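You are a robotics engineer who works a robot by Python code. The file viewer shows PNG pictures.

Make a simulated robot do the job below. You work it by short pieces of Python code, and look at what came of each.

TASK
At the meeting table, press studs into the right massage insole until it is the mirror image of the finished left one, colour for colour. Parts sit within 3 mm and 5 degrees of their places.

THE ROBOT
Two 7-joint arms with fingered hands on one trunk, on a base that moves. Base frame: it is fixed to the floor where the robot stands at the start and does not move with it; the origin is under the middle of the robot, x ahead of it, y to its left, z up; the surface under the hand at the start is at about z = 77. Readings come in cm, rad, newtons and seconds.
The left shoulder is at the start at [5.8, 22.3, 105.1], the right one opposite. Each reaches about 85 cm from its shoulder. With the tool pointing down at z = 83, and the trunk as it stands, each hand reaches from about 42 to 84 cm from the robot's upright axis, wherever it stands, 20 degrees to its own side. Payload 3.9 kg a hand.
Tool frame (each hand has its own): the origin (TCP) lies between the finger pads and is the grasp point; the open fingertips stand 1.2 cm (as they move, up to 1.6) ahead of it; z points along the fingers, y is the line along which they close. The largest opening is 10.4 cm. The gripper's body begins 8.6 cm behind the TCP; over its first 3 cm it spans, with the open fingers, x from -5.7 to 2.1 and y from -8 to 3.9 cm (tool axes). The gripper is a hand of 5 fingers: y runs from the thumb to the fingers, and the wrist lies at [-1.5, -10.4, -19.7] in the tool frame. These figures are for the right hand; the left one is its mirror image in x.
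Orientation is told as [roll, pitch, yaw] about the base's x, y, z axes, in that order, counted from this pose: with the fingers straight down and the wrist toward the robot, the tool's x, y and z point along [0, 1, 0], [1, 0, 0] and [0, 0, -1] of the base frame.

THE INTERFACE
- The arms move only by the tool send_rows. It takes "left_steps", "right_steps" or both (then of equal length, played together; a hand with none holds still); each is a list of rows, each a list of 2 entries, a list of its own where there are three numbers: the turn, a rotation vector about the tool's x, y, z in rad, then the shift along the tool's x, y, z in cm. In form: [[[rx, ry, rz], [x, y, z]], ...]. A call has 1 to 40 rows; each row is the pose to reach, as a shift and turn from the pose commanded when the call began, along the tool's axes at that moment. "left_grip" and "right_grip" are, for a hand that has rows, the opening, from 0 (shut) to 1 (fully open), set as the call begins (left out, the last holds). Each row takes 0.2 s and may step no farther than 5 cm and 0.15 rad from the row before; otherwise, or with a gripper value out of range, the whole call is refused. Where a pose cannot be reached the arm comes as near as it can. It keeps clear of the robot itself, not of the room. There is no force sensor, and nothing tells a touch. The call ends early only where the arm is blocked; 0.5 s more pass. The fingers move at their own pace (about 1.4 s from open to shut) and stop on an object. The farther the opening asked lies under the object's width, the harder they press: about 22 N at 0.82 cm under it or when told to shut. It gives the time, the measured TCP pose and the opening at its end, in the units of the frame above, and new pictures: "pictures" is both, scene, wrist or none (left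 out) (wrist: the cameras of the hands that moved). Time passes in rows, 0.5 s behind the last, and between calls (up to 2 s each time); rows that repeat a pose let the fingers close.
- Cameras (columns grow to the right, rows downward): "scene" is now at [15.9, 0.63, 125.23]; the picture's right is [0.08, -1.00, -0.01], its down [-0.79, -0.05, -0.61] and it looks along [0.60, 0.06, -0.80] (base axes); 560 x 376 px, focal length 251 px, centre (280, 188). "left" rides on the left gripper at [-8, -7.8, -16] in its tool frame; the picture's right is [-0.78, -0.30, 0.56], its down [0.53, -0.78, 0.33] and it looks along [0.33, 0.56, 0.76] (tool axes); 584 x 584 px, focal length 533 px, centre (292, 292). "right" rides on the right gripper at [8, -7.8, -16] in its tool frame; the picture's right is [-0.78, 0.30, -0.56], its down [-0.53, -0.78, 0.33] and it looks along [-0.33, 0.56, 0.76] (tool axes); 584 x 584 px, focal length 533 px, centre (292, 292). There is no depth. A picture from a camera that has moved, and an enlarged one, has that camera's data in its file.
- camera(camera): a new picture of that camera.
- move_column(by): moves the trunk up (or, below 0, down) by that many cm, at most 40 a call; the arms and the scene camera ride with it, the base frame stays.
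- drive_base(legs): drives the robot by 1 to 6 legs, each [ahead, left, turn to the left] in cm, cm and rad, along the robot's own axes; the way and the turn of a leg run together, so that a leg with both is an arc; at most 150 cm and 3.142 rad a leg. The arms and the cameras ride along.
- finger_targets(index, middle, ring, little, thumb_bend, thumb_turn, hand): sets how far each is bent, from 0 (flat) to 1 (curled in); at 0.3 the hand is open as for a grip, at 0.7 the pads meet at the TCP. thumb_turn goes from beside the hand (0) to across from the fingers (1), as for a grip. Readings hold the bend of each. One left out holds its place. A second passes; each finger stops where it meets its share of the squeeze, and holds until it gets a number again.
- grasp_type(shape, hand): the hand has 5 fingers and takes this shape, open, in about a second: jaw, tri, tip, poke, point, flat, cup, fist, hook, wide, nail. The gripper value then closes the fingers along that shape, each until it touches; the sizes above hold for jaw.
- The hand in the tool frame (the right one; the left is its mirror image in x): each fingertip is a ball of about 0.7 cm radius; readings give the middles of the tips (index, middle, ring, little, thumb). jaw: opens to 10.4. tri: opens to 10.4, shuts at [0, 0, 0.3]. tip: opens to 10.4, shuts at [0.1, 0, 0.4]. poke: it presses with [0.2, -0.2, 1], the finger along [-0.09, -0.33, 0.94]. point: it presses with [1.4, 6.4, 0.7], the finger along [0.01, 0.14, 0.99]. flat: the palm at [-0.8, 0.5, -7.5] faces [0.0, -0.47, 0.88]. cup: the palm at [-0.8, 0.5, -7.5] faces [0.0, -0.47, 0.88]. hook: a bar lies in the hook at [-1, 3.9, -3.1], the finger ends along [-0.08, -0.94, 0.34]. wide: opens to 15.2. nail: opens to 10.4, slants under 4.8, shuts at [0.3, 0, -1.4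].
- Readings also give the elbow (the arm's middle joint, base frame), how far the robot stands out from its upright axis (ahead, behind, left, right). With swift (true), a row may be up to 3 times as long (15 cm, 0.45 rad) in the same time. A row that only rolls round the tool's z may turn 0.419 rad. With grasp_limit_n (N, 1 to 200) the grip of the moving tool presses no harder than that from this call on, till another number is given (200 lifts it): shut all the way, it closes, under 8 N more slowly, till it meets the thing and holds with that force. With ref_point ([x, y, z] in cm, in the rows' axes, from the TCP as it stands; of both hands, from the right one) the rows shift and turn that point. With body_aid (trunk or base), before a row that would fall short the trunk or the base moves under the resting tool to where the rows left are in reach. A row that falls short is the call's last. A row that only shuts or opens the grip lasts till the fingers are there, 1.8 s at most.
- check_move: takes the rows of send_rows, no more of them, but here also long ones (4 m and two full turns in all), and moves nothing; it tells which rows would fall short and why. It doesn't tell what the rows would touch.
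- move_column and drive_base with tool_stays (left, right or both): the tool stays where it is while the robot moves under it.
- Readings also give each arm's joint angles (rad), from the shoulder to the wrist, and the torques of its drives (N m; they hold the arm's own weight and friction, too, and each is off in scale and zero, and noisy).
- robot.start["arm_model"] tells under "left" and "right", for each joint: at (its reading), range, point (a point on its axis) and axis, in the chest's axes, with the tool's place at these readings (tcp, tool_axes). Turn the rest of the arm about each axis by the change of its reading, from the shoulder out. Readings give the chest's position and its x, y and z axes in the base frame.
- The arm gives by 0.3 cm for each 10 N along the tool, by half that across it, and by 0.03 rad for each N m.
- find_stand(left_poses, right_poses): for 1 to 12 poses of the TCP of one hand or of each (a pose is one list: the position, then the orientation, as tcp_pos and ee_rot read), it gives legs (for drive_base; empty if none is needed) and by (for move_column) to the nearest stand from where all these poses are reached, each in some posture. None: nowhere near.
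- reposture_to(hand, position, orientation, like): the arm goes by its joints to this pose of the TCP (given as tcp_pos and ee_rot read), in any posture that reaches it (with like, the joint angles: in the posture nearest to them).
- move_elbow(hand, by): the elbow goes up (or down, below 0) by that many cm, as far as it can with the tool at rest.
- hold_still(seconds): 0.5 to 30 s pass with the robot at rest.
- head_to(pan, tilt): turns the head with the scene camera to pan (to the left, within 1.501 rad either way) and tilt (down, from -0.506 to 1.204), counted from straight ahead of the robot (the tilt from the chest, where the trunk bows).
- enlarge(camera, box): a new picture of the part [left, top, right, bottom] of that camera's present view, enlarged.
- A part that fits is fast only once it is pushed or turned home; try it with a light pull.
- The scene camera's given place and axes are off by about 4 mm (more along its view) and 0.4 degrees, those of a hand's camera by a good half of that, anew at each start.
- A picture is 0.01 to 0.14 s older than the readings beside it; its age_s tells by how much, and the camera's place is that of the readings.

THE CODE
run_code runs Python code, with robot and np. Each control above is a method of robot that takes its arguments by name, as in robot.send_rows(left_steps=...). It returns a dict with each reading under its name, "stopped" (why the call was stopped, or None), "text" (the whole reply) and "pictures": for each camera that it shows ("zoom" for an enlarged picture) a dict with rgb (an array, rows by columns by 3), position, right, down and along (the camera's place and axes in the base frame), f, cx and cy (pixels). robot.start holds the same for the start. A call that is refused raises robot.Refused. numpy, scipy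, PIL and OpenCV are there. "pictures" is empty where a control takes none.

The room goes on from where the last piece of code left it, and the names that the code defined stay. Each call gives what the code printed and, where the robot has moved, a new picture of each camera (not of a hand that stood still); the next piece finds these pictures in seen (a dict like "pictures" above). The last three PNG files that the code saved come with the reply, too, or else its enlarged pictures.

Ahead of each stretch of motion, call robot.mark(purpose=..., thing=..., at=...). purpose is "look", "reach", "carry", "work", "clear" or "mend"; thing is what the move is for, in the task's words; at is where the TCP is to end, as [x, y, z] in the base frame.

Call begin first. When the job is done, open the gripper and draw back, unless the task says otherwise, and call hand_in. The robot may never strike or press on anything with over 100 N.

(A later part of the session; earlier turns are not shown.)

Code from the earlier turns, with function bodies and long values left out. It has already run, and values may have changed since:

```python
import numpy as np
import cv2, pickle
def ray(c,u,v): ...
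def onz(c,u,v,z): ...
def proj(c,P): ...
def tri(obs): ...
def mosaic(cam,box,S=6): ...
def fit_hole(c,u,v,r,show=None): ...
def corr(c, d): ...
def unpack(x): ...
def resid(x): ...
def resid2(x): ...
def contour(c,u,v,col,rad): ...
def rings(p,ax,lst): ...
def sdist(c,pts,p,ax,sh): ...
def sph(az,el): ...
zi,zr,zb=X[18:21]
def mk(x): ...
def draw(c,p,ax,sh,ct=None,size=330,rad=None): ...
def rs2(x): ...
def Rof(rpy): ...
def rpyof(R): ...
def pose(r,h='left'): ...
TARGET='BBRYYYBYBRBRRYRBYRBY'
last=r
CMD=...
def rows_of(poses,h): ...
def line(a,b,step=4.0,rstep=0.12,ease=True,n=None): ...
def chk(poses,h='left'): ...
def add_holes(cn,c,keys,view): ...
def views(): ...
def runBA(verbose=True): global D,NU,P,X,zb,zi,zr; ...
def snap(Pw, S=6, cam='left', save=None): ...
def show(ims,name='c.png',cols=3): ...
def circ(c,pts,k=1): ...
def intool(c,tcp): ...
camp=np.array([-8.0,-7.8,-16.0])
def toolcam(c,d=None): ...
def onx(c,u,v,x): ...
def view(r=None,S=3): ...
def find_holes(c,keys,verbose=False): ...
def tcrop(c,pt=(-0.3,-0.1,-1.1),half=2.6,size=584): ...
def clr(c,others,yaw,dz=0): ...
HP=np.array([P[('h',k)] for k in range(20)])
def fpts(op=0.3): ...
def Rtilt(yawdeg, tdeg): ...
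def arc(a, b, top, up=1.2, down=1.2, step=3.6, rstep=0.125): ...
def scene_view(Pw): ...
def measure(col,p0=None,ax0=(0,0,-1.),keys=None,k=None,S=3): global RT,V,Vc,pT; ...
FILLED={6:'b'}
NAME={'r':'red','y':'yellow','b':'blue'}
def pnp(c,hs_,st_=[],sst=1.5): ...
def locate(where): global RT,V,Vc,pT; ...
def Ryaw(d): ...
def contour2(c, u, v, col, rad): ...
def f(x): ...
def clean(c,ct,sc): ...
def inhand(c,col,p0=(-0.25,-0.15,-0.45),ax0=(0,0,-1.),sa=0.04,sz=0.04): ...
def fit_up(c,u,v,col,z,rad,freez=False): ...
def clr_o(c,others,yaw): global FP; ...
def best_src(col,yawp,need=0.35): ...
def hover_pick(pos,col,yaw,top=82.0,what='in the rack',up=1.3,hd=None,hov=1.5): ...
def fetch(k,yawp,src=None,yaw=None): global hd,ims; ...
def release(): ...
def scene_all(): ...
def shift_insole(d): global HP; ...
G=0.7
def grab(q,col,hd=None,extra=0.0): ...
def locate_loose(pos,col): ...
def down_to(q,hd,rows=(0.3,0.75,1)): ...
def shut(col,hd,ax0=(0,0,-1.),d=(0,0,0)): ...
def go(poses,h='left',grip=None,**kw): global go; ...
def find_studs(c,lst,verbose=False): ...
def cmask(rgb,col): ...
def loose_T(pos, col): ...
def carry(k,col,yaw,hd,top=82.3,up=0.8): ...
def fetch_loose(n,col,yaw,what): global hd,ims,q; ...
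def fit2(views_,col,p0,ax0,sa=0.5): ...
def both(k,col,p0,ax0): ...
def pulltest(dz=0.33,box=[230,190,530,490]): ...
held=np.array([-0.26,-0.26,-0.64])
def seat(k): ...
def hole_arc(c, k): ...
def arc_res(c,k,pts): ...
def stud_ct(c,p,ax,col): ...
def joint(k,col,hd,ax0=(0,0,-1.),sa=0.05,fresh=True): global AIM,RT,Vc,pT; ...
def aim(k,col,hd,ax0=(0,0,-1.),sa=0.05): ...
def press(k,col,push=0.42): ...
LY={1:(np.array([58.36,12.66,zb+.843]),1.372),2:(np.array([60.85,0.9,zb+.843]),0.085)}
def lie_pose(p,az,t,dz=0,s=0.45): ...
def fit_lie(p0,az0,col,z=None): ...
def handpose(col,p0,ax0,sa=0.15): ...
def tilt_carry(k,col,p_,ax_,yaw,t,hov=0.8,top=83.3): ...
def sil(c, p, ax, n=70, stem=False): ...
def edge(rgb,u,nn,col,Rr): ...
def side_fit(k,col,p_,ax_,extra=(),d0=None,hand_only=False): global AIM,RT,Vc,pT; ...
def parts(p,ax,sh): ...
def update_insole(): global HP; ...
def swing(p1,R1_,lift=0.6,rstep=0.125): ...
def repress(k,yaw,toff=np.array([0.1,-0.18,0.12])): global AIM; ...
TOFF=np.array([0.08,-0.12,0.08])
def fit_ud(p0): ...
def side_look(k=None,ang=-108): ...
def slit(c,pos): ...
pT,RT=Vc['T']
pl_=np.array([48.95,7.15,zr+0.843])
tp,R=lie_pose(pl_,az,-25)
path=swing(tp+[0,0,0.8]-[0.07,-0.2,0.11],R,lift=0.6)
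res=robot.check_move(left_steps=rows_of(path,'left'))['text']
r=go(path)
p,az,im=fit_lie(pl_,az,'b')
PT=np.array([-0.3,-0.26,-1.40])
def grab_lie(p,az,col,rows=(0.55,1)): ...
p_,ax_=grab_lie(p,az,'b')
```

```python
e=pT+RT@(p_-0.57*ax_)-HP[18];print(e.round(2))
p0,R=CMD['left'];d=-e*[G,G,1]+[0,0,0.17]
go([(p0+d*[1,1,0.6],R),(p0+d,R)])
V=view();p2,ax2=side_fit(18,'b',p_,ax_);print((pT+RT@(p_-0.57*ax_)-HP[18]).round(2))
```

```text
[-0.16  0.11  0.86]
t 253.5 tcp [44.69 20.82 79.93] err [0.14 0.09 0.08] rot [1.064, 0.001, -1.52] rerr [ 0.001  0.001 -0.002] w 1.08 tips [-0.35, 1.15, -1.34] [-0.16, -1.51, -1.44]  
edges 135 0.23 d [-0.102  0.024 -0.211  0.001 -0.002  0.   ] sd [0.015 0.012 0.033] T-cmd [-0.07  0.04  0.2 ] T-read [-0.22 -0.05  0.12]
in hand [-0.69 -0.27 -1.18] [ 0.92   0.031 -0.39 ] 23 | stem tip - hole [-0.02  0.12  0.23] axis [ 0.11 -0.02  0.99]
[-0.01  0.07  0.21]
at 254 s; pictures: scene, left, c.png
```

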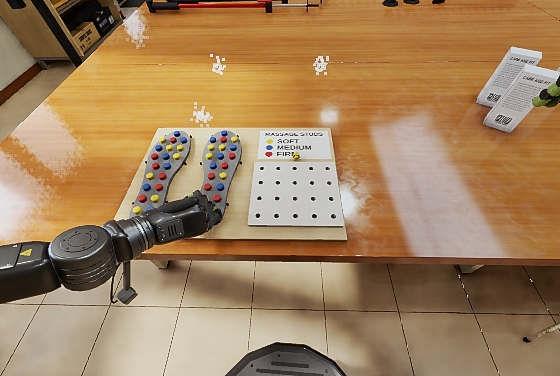

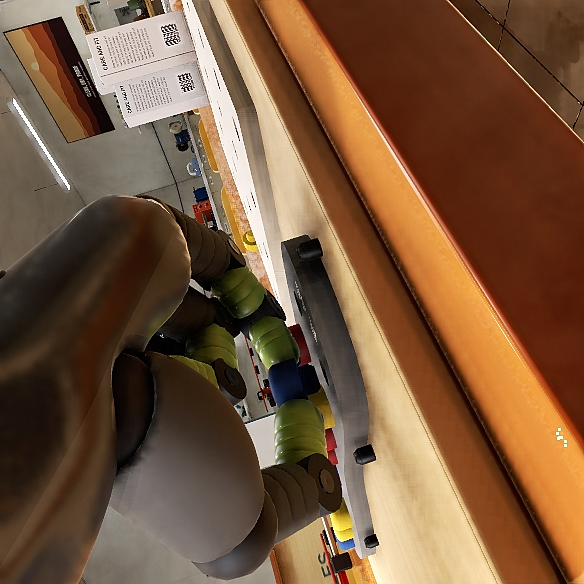

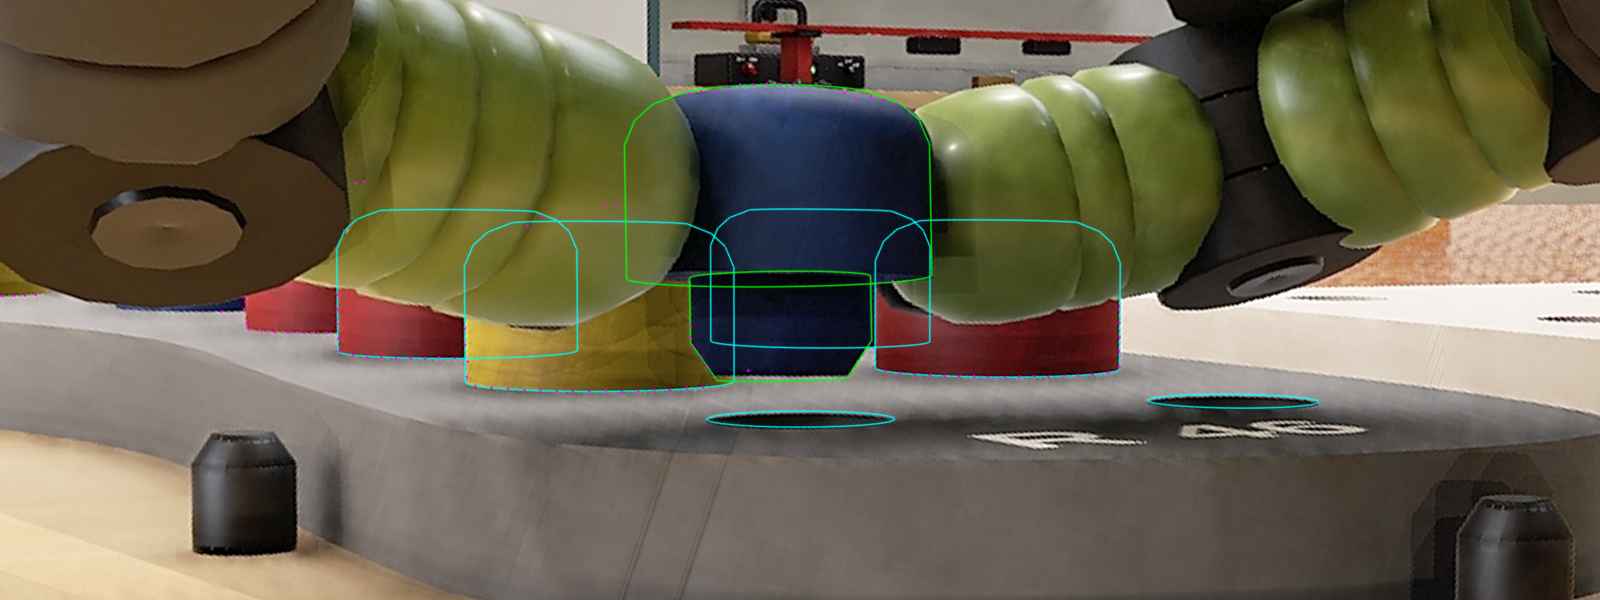

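```python
p0,R=CMD['left'];t0=np.array(last['left_joint torques'])
r=go([(p0+[0,-0.09,-0.08],R),(p0+[0,-0.09,-0.28],R),(p0+[0,-0.09,-0.5],R)]);print(np.array(r['left_joint torques'])-t0)
V=view();p3,ax3=side_fit(18,'b',p2,ax2)
```

```text
t 254.4 tcp [44.54 20.9  79.47] err [-0.01  0.26  0.12] rot [1.065, -0.001, -1.519] rerr [-0.001 -0.    -0.001] w 1.08 tips [-0.35, 1.15, -1.34] [-0.16, -1.51, -1.44]  
[ 0.23  0.06 -0.26 -0.46 -0.01 -0.12 -0.01]
edges 70 0.26 d [-0.038  0.018 -0.008  0.001 -0.001  0.   ] sd [0.029 0.017 0.098] T-cmd [ 0.2  -0.04  0.17] T-read [ 0.21 -0.3   0.04]
in hand [-0.72 -0.26 -1.2 ] [ 0.928  0.093 -0.361] 19 | stem tip - hole [ 0.2  -0.03 -0.31] axis [ 0.14 -0.09  0.99]
at 254 s; pictures: scene, left, c.png
```

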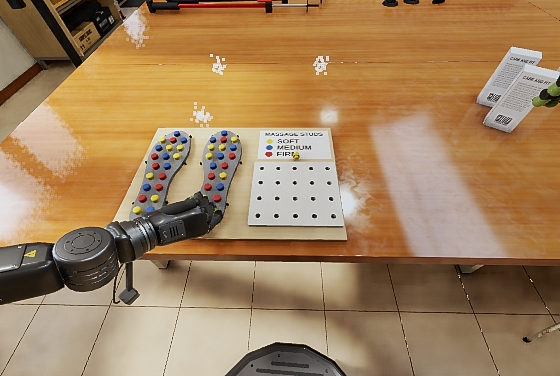

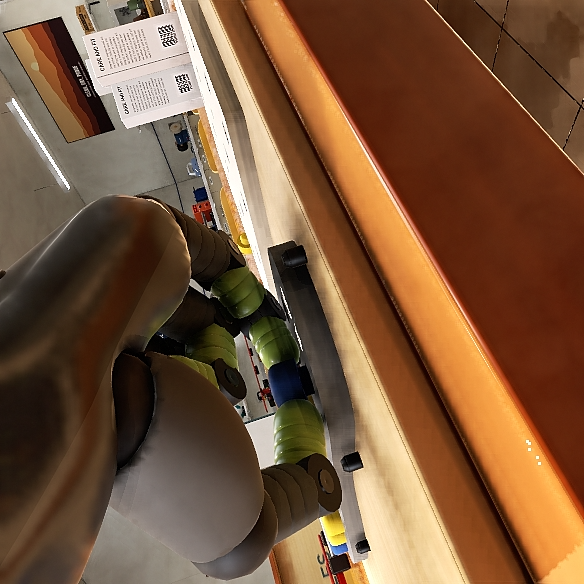

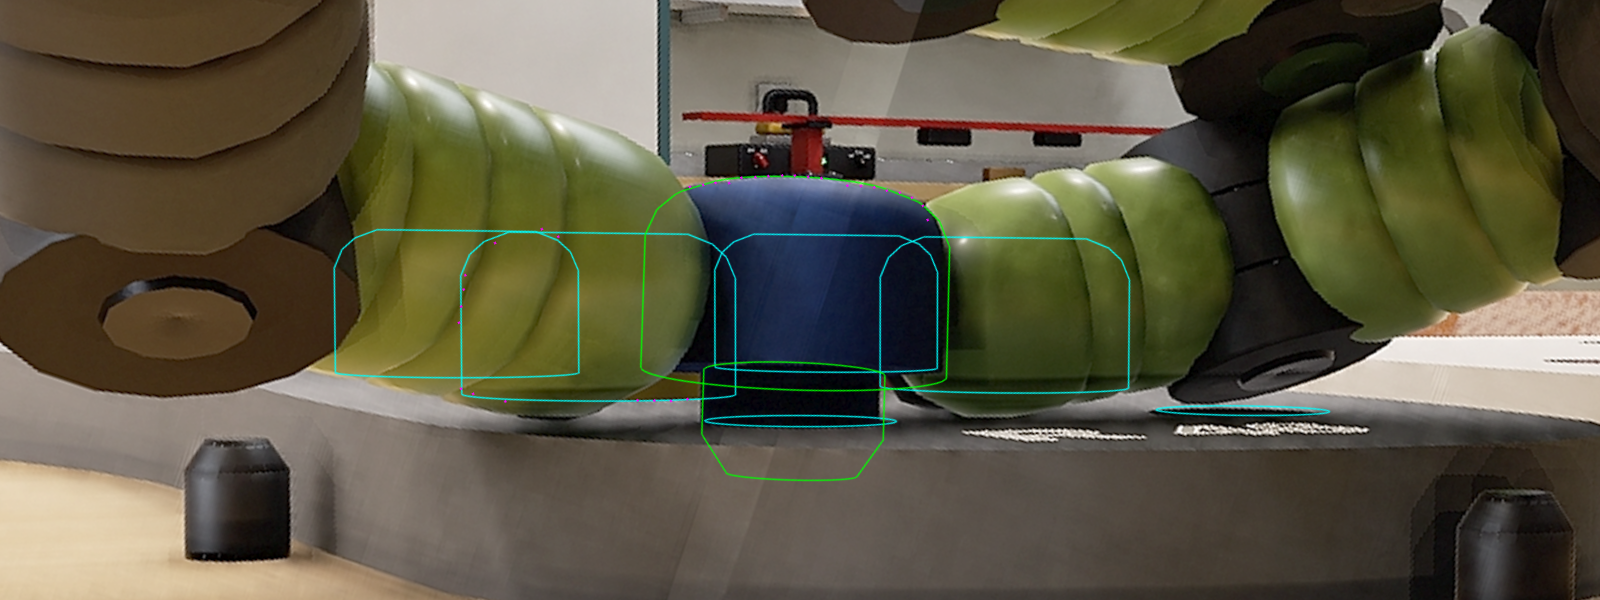

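```python
robot.mark(purpose='work',thing='let the blue stud drop in, then pinch it from above to press it home',at=(HP[18]-Ryaw(-87)@held).round(1).tolist())
p0,R=CMD['left']
r=go([(p0,R),(p0+[0,0,0.03],R)],grip=0.25)
show([side_look()])
```

```text
t 256.2 tcp [44.59 20.86 79.43] err [0.04 0.22 0.05] rot [1.065, 0.001, -1.518] rerr [ 0.001 -0.     0.   ] w 2.79 tips [-0.2, 2.05, -1.27] [-0.18, -2.36, -1.52]
at 256 s; pictures: scene, left, c.png
```

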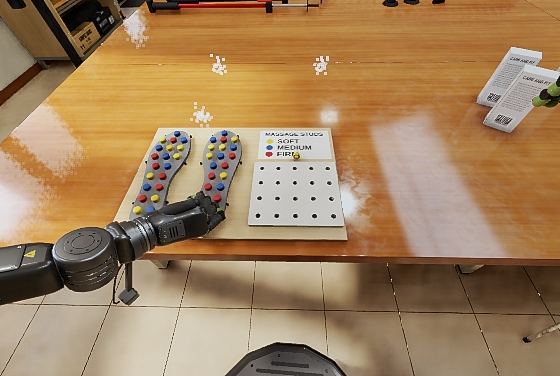

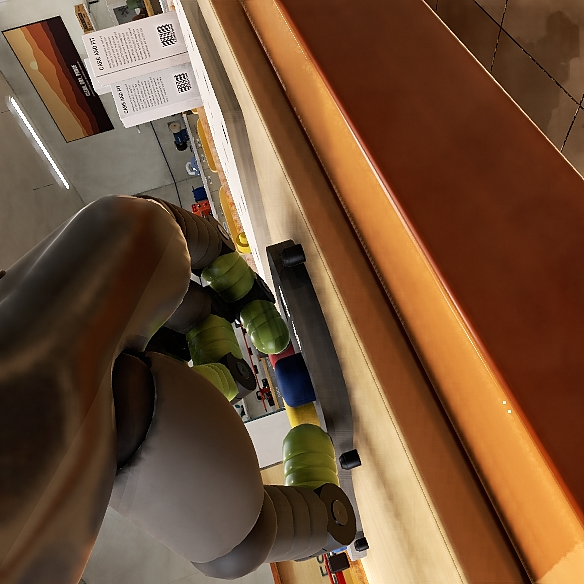

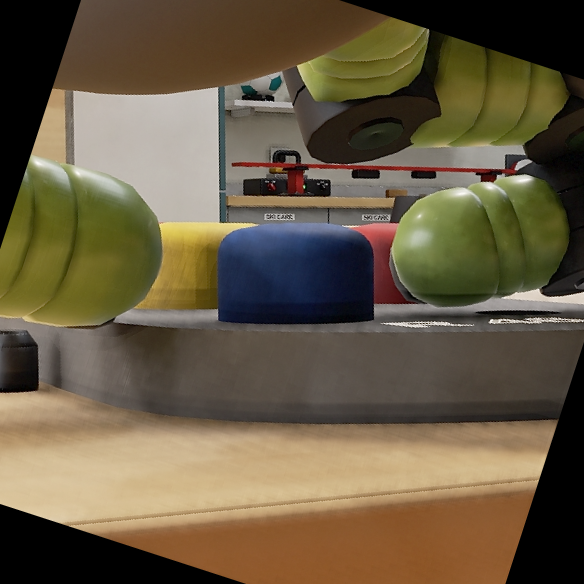

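```python
def repress(k,yaw,toff=np.array([0.05,-0.05,0.1])):
    global AIM
    col=TARGET[k].lower();R=Ryaw(yaw)
    go(swing(HP[k]-R@held+[0,0,0.7]-toff,R))
    q,e,im=loose_T(HP[k],col);print('stud-hole',(q-HP[k]).round(2));ims=[im];show(ims)
    assert np.linalg.norm(q-HP[k])<0.45 and e<1
    down_to(q,held,rows=(0.55,1))
    ok,p_,im=shut(col,held);ims.append(im);show(ims);assert ok
    p0,R=CMD['left'];t0=np.array(last['left_joint torques'])
    robot.mark(purpose='work',thing='press the '+NAME[col]+' stud home',at=(p0+[0,0,0.1]).round(1).tolist())
    r=go([(p0-[0,0,0.3],R),(p0-[0,0,0.6],R)]);print('dtorque',(np.array(r['left_joint torques'])-t0).round(2))
    show(joint(k,col,p_,sa=0.1),'seat.png');off=AIM[0]-HP[k]
    assert abs(off[2])<0.13 and np.hypot(*off[:2])<0.13
    FILLED[k]=col;release()
repress(18,-87)
```

```text
t 259.6 tcp [43.42 20.53 79.21] err [ 0.14 -0.14  0.03] rot [0.008, -0.001, -1.523] rerr [-0.001 -0.008 -0.005] w 2.58 tips [-0.2, 2.05, -1.27] [-0.2, -2.09, -1.52]  
holes 14 studs 0 T [43.42 20.43 79.22] [ 0.008  0.003 -1.521] res 0.25 T-cmd [ 0.14 -0.24  0.04] T-read [-0.   -0.1   0.01]
stud [43.27 20.78 79.16] prior z 79.23 0.24 in T [-0.13 -0.36  0.06]
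stud-hole [ 0.21 -0.08 -0.06]
delta [ 0.13  0.11 -0.7 ]
t 260.3 tcp [43.44 20.76 78.48] err [0.07 0.01 0.  ] rot [0.006, 0.001, -1.519] rerr [ 0.001 -0.006 -0.001] w 2.58 tips [-0.2, 2.05, -1.27] [-0.2, -2.09, -1.52]  
t 261.5 tcp [43.43 20.76 78.49] err [0.06 0.01 0.01] rot [0.006, 0.001, -1.519] rerr [ 0.001 -0.006 -0.001] w 1.35 tips [-0.27, 1.24, -1.39] [-0.33, -1.56, -1.6]  
in hand [-0.18 -0.3  -0.7 ] [ 0.034  0.023 -0.999] 0.3
t 262.4 tcp [43.61 20.71 78.39] err [ 0.24 -0.04  0.51] rot [0.002, -0.006, -1.52] rerr [-0.006 -0.002 -0.002] w 1.31 tips [-0.27, 1.24, -1.39] [-0.33, -1.56, -1.6]  
dtorque [-1.66  0.34 -2.28  0.06 -0.51 -0.25  0.07]
holes 0 studs 0 T [43.31 20.54 78.34] [ 1.000e-03 -3.000e-03 -1.521e+00] res 0 T-cmd [-0.05 -0.21  0.46] T-read [-0.3  -0.17 -0.05]
marks [(0, 's', 12, 77), (0, 's', 16, 49), (0, 'h', 19, 25), (1, 's', 15, 83), (1, 's', 16, 36), (1, 's', 17, 90)] 96
JOINT T-cmd [-0.04 -0.11  0.48] in hand [-0.21 -0.27 -0.79] underside [ 0.05  0.03 -0.07] stem tip - hole [ 0.05  0.05 -0.64] axis [ 0.01 -0.03  1.  ]
t 263.3 tcp [43.55 20.7  78.43] err [ 0.18 -0.05  0.1 ] rot [0.0, 0.0, -1.522] rerr [-0.     0.    -0.004] w 2.18 tips [-0.26, 1.71, -1.41] [-0.3, -1.91, -1.52]
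at 263 s; pictures: scene, left, c.png, seat.png
```

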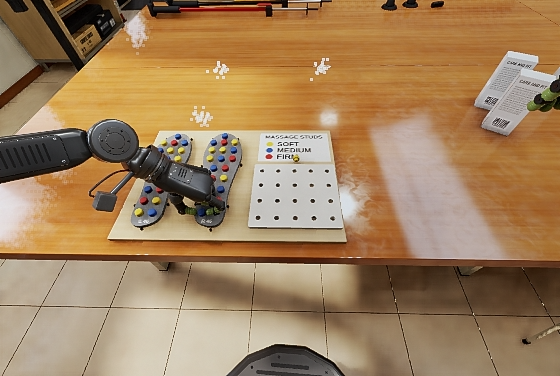

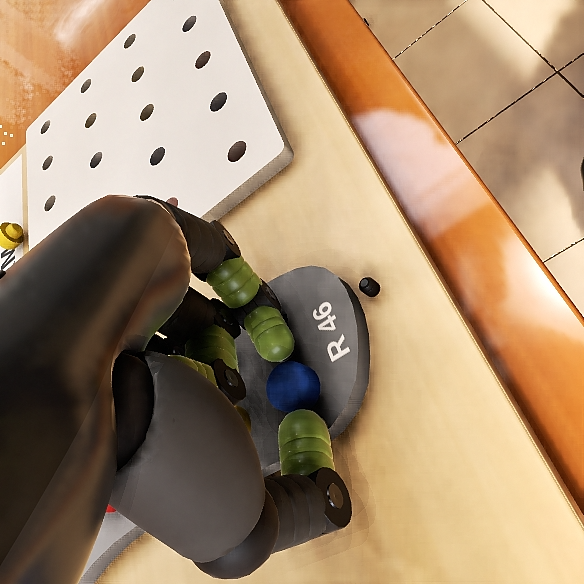

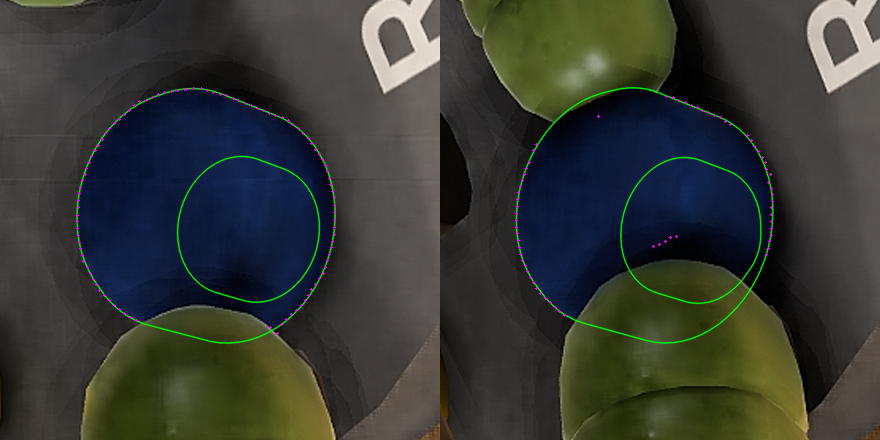

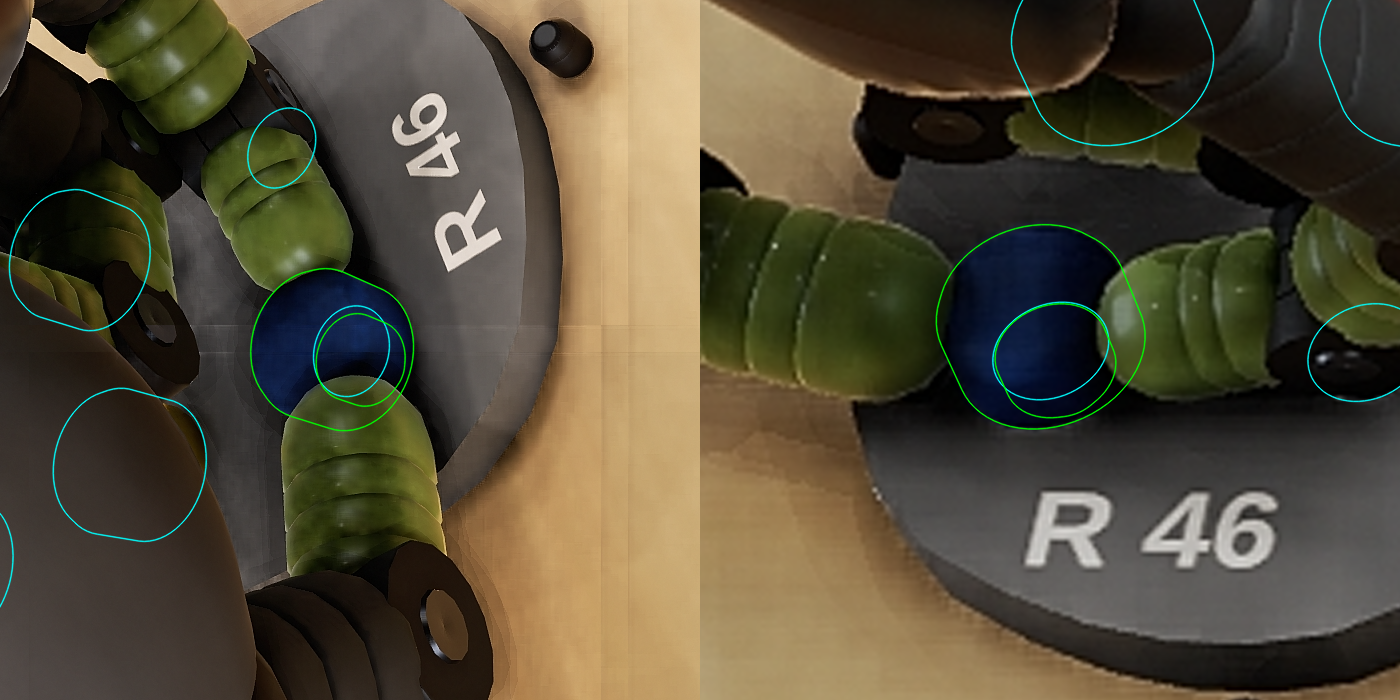

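```python
tp,R=lie_pose(*LY[2],-13)
robot.mark(purpose='reach',thing='yellow stud lying on the card',at=tp.round(1).tolist())
path=arc(CMD['left'],(tp+[0,0,1.5]-TOFF,R),82.6,up=1.4,down=1.0)
res=robot.check_move(left_steps=rows_of(path+[(tp-TOFF-[-0.1,0,0.15],R)],'left'))['text'];print(res);assert res.startswith('every')
r=go(path);print(r['left_joint angles'],r['left_joint torques'])
p,az,im=fit_lie(*LY[2],'y');show([im,scene_view(p)['rgb']])
```

```text
every row is in reach
left fingertips at the last pose, as now bent (base frame): [[61.5, -0.8, 79.0], [63.4, 1.3, 82.9], [65.2, 1.7, 83.2], [66.4, 2.0, 83.5], [61.2, 2.8, 79.1]]
t 266.8 tcp [61.23  0.83 79.11] err [0.01 0.03 0.03] rot [-0.224, -0.001, -1.489] rerr [-0.001 -0.003 -0.003] w 2.48 tips [-0.2, 1.98, -1.39] [-0.3, -2.05, -1.41]  
[1.679, 0.11, -1.754, 0.593, 2.377, -1.274, -1.094] [18.54, 0.88, 3.46, -1.8, 0.36, 0.15, 0.14]
holes 8 studs 0 T [61.2   0.64 79.09] [-0.223  0.002 -1.489] res 0.52 T-cmd [-0.02 -0.15  0.02] T-read [-0.03 -0.19 -0.02]
lying [60.73  0.88 79.09] az 2.9 res 0.78 pinch point in T [ 0.   -0.26  0.  ] axis in T [ 0.97  0.03 -0.22]
at 267 s; pictures: scene, left, c.png
```

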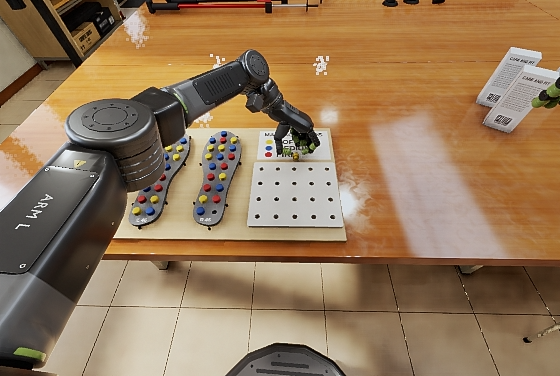

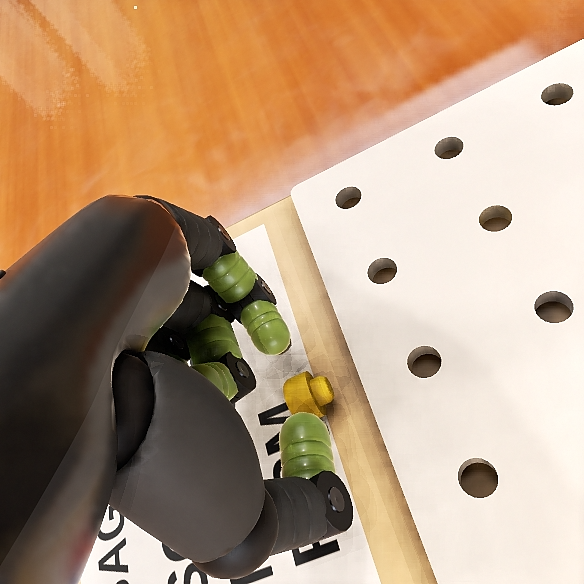

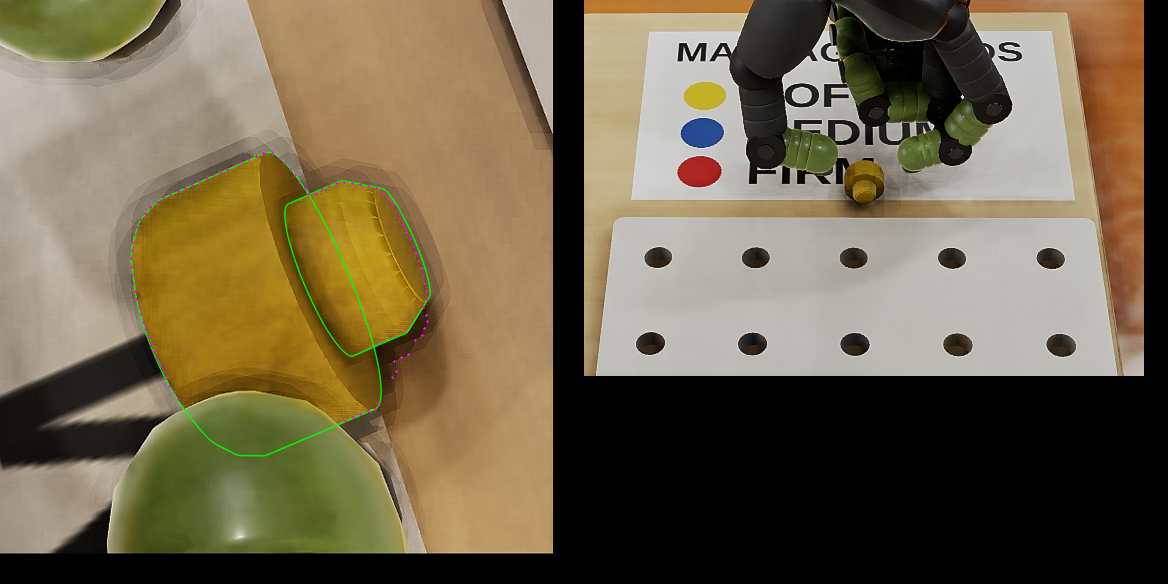

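```python
p_,ax_=grab_lie(p,az,'y',rows=(0.3,0.75,1))
update_insole()
print([(y,round(clr(HP[19],HP[list(FILLED)],np.radians(y)),2)) for y in range(-60,-29,5)])
for y in (-43,):
    R=Rtilt(y,65);tcp=HP[19]-R@(p_-0.57*ax_)-[0,0,0.3];print((R@ax_).round(2),'cam',(tcp+R@camp).round(1),'wrist',(tcp+R@[1.5,-10.4,-19.7]).round(1))
    chk(arc(CMD['left'],(tcp,R),83.3,step=6,rstep=0.25))
```

```text
delta [-0.02  0.   -1.44]
t 267.8 tcp [61.27  0.97 77.76] err [0.06 0.17 0.12] rot [-0.224, 0.001, -1.489] rerr [ 0.001 -0.003 -0.003] w 2.48 tips [-0.2, 1.98, -1.39] [-0.3, -2.05, -1.41]  
[18.81, 0.4, 3.33, -1.84, 0.36, 0.37, 0.15]
holes 8 studs 0 T [61.25  0.72 77.7 ] [-0.223  0.003 -1.489] res 0.24 T-cmd [ 0.04 -0.07  0.06] T-read [-0.02 -0.25 -0.06]
lying [60.74  0.88 79.09] az 2.9 res 0.91 pinch point in T [-0.35 -0.18 -1.34] axis in T [ 0.97  0.03 -0.22]
off [-0.06 -0.08 -0.05]
t 269.1 tcp [61.28  0.96 77.79] err [0.07 0.16 0.15] rot [-0.224, -0.001, -1.489] rerr [-0.001 -0.003 -0.003] w 1.24 tips [-0.35, 1.35, -1.36] [-0.22, -1.53, -1.62]  
in hand [-0.78 -0.27 -1.23] [ 0.96   0.014 -0.281] pinch [-0.35 -0.26 -1.35] angle 73.7 0.79
20 insole move [ 1.776e-01 -1.003e-01 -1.000e-04] res 0.04 0.003
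[(-60, np.float64(-0.18)), (-55, np.float64(0.0)), (-50, np.float64(0.19)), (-45, np.float64(0.37)), (-40, np.float64(0.54)), (-35, np.float64(0.34)), (-30, np.float64(0.13))]
[0.11 0.1  0.99] cam [26.7 11.  79.2] wrist [25.3 13.3 89.4]
every row is in reach
left fingertips at the last pose, as now bent (base frame): [[44.7, 17.0, 80.0], [41.4, 15.8, 82.7], [41.2, 16.2, 84.5], [41.0, 16.2, 85.8], [42.5, 18.7, 80.1]]
at 269 s; pictures: scene, left, c.png
```

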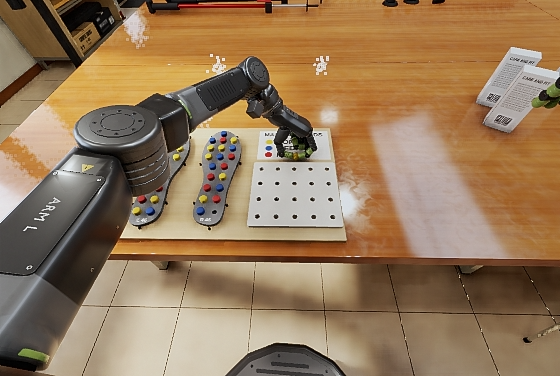

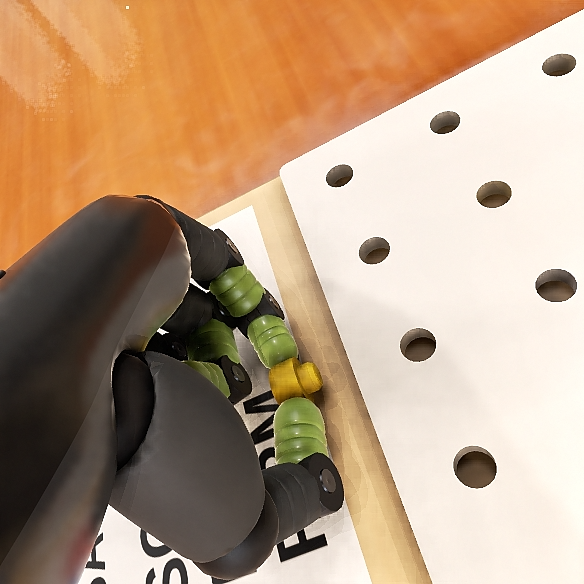

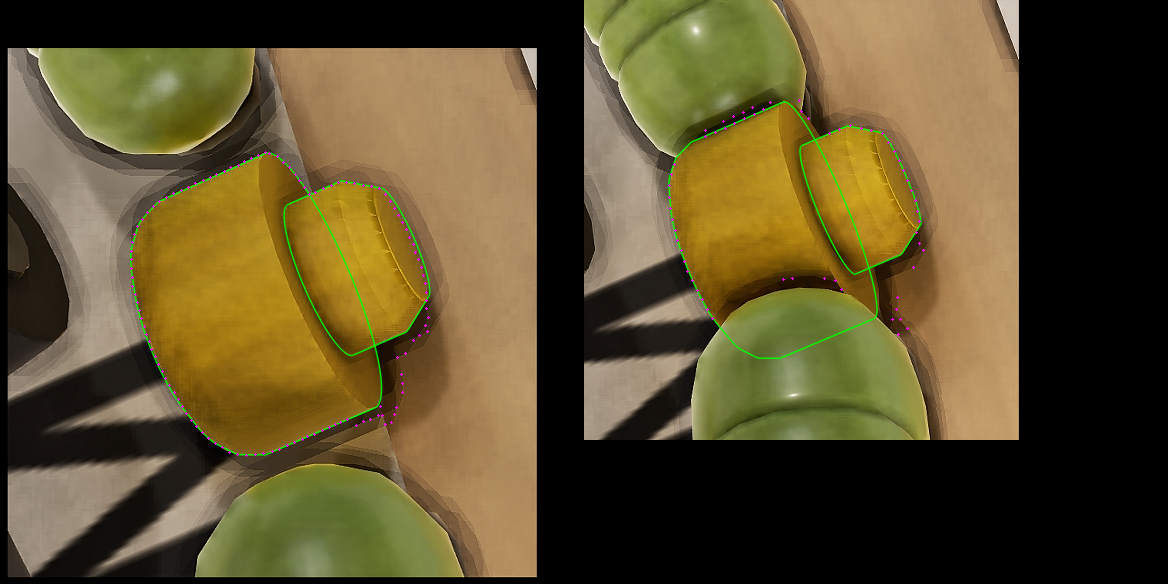

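```python
ax_=np.array([0.972,0.01,-0.235]);ax_/=np.linalg.norm(ax_);p_=np.array([-0.35,-0.26,-1.33])-0.45*ax_
tilt_carry(19,'y',p_,ax_,-43,65,hov=0.8,top=83.3)
V=view();p2,ax2=side_fit(19,'y',p_,ax_);print((pT+RT@(p_-0.57*ax_)-HP[19]).round(2))
```

```text
axis [0.14 0.14 0.98] rows 23 camera [[28.2, 10.5, 85.4], [27.5, 10.7, 83.9], [27.1, 11.0, 82.6], [26.8, 11.1, 81.7], [26.7, 11.2, 81.2], [26.7, 11.2, 80.2]]
t 274.3 tcp [44.71 18.96 80.74] err [0.11 0.03 0.06] rot [1.138, 0.0, -0.752] rerr [ 0.003 -0.002 -0.002] w 1.24 tips [-0.35, 1.35, -1.36] [-0.29, -1.4, -1.5]  
[33.4, 39.82, 103.42] [1.717, 0.606, -2.232, 2.429, -0.019, -1.861, 0.846]
edges 257 0.36 d [-0.029 -0.003 -0.094  0.    -0.002 -0.002] sd [0.014 0.013 0.016] T-cmd [ 0.17 -0.06  0.22] T-read [ 0.05 -0.09  0.15]
in hand [-0.78 -0.28 -1.18] [ 0.965 -0.031 -0.262] 55 | stem tip - hole [0.17 0.07 0.9 ] axis [0.09 0.14 0.99]
[0.12 0.04 0.91]
at 274 s; pictures: scene, left, c.png
```

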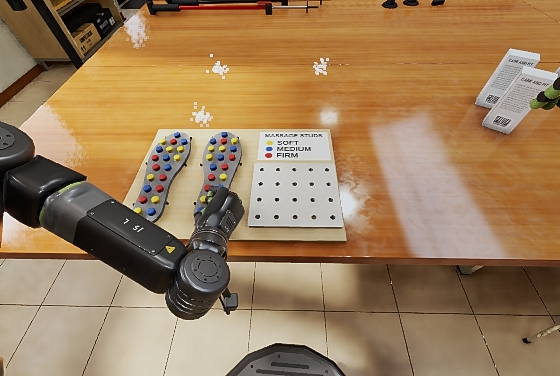

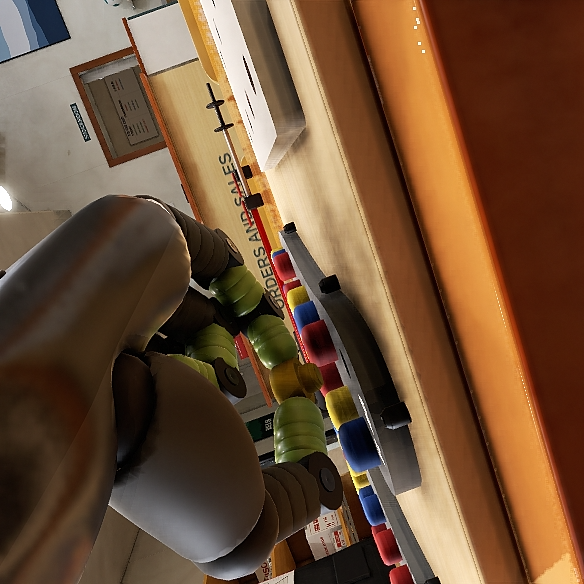

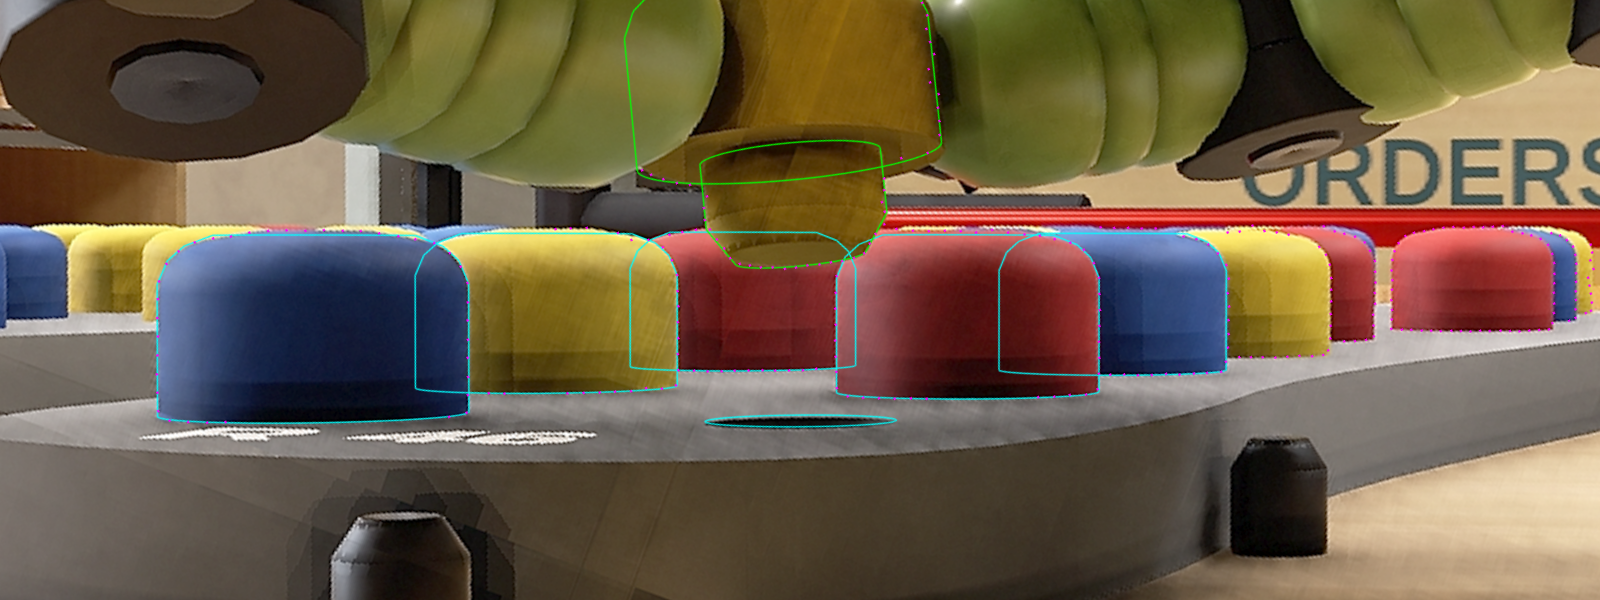

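```python
p0,R=CMD['left']
tgt=p0+[-0.11,-0.04,-0.73]
robot.mark(purpose='carry',thing='yellow stud into the last heel hole',at=(tgt-[0,0,0.45]).round(1).tolist())
r=go([(p0+[-0.09,-0.03,-0.4],R),(tgt,R)])
V=view(); p2,ax2=side_fit(19,'y',p_,ax_)
```

```text
t 275.1 tcp [44.47 18.91 80.17] err [-0.02  0.02  0.22] rot [1.138, 0.0, -0.752] rerr [ 0.003 -0.002 -0.002] w 1.24 tips [-0.35, 1.35, -1.36] [-0.29, -1.4, -1.5]  
edges 189 0.3 d [-0.016  0.027  0.078 -0.    -0.002 -0.001] sd [0.015 0.015 0.02 ] T-cmd [ 0.12 -0.08  0.3 ] T-read [ 0.13 -0.09  0.07]
in hand [-0.78 -0.28 -1.17] [ 0.965 -0.026 -0.262] 55 | stem tip - hole [0.01 0.02 0.24] axis [0.09 0.14 0.99]
at 275 s; pictures: scene, left, c.png
```

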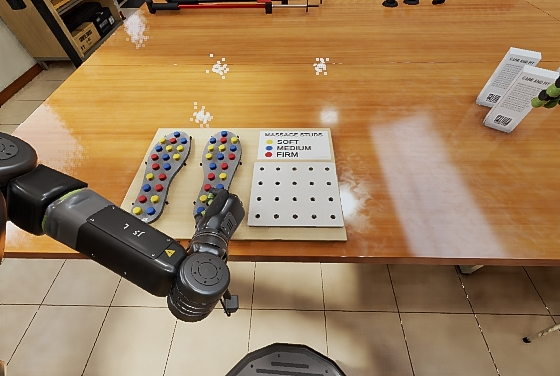

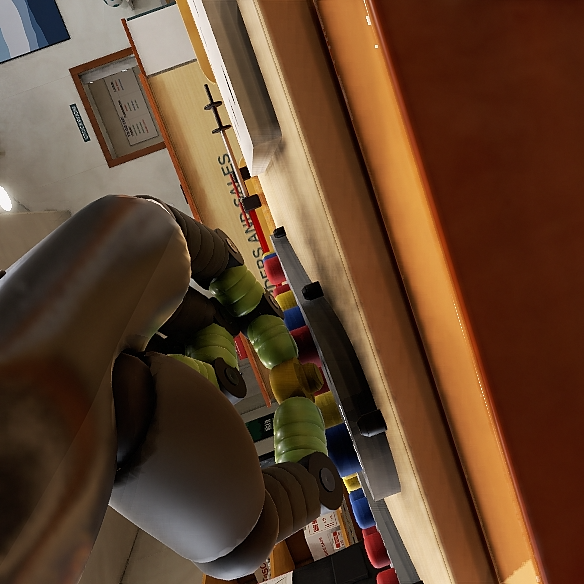

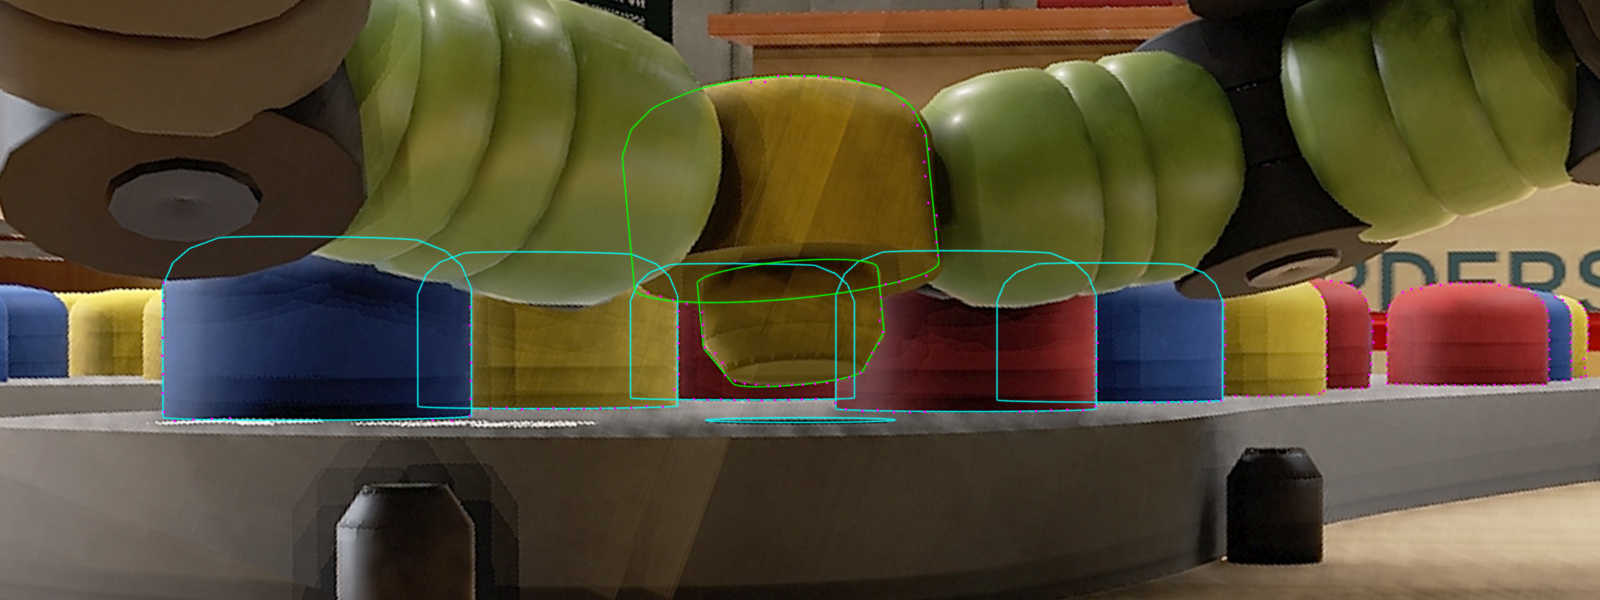

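```python
print(HP[14:].round(2))
print({k:v for k,v in last.items() if k.startswith('left')})
z=robot.enlarge(camera='left',box=[250,380,400,530])['pictures']['zoom']
M=cv2.getRotationMatrix2D((292,292),-108,1);a=cv2.warpAffine((255*(z['rgb']/255.)**0.6).astype(np.uint8),M,(584,584))
z2=robot.enlarge(camera='scene',box=[180,185,240,235])['pictures']['zoom']
b_=cv2.resize((255*(z2['rgb']/255.)**0.7).astype(np.uint8),(700,584))
show([a,b_])
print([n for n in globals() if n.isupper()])
```

```text
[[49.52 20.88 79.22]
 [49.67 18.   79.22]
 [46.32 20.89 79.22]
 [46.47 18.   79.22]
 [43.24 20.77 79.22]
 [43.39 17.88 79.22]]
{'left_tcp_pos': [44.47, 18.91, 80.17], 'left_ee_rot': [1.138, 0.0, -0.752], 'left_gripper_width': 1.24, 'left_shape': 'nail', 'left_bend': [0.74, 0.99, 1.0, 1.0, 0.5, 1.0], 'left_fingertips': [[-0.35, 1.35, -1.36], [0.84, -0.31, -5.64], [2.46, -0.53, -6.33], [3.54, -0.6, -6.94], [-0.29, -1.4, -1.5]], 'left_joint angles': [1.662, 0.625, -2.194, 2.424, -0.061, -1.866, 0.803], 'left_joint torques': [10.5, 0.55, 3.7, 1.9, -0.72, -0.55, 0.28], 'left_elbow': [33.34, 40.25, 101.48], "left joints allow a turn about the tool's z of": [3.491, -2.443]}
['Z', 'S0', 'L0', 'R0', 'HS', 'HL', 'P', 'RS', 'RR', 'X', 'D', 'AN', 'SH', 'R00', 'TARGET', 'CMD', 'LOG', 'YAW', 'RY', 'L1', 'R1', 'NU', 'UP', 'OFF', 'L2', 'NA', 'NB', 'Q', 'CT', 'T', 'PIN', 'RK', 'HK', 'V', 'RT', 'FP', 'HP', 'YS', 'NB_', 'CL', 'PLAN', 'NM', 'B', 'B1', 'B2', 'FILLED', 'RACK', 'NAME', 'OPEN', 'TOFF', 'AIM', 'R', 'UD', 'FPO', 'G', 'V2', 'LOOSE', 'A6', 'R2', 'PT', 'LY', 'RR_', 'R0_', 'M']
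at 275 s; pictures: c.png
```

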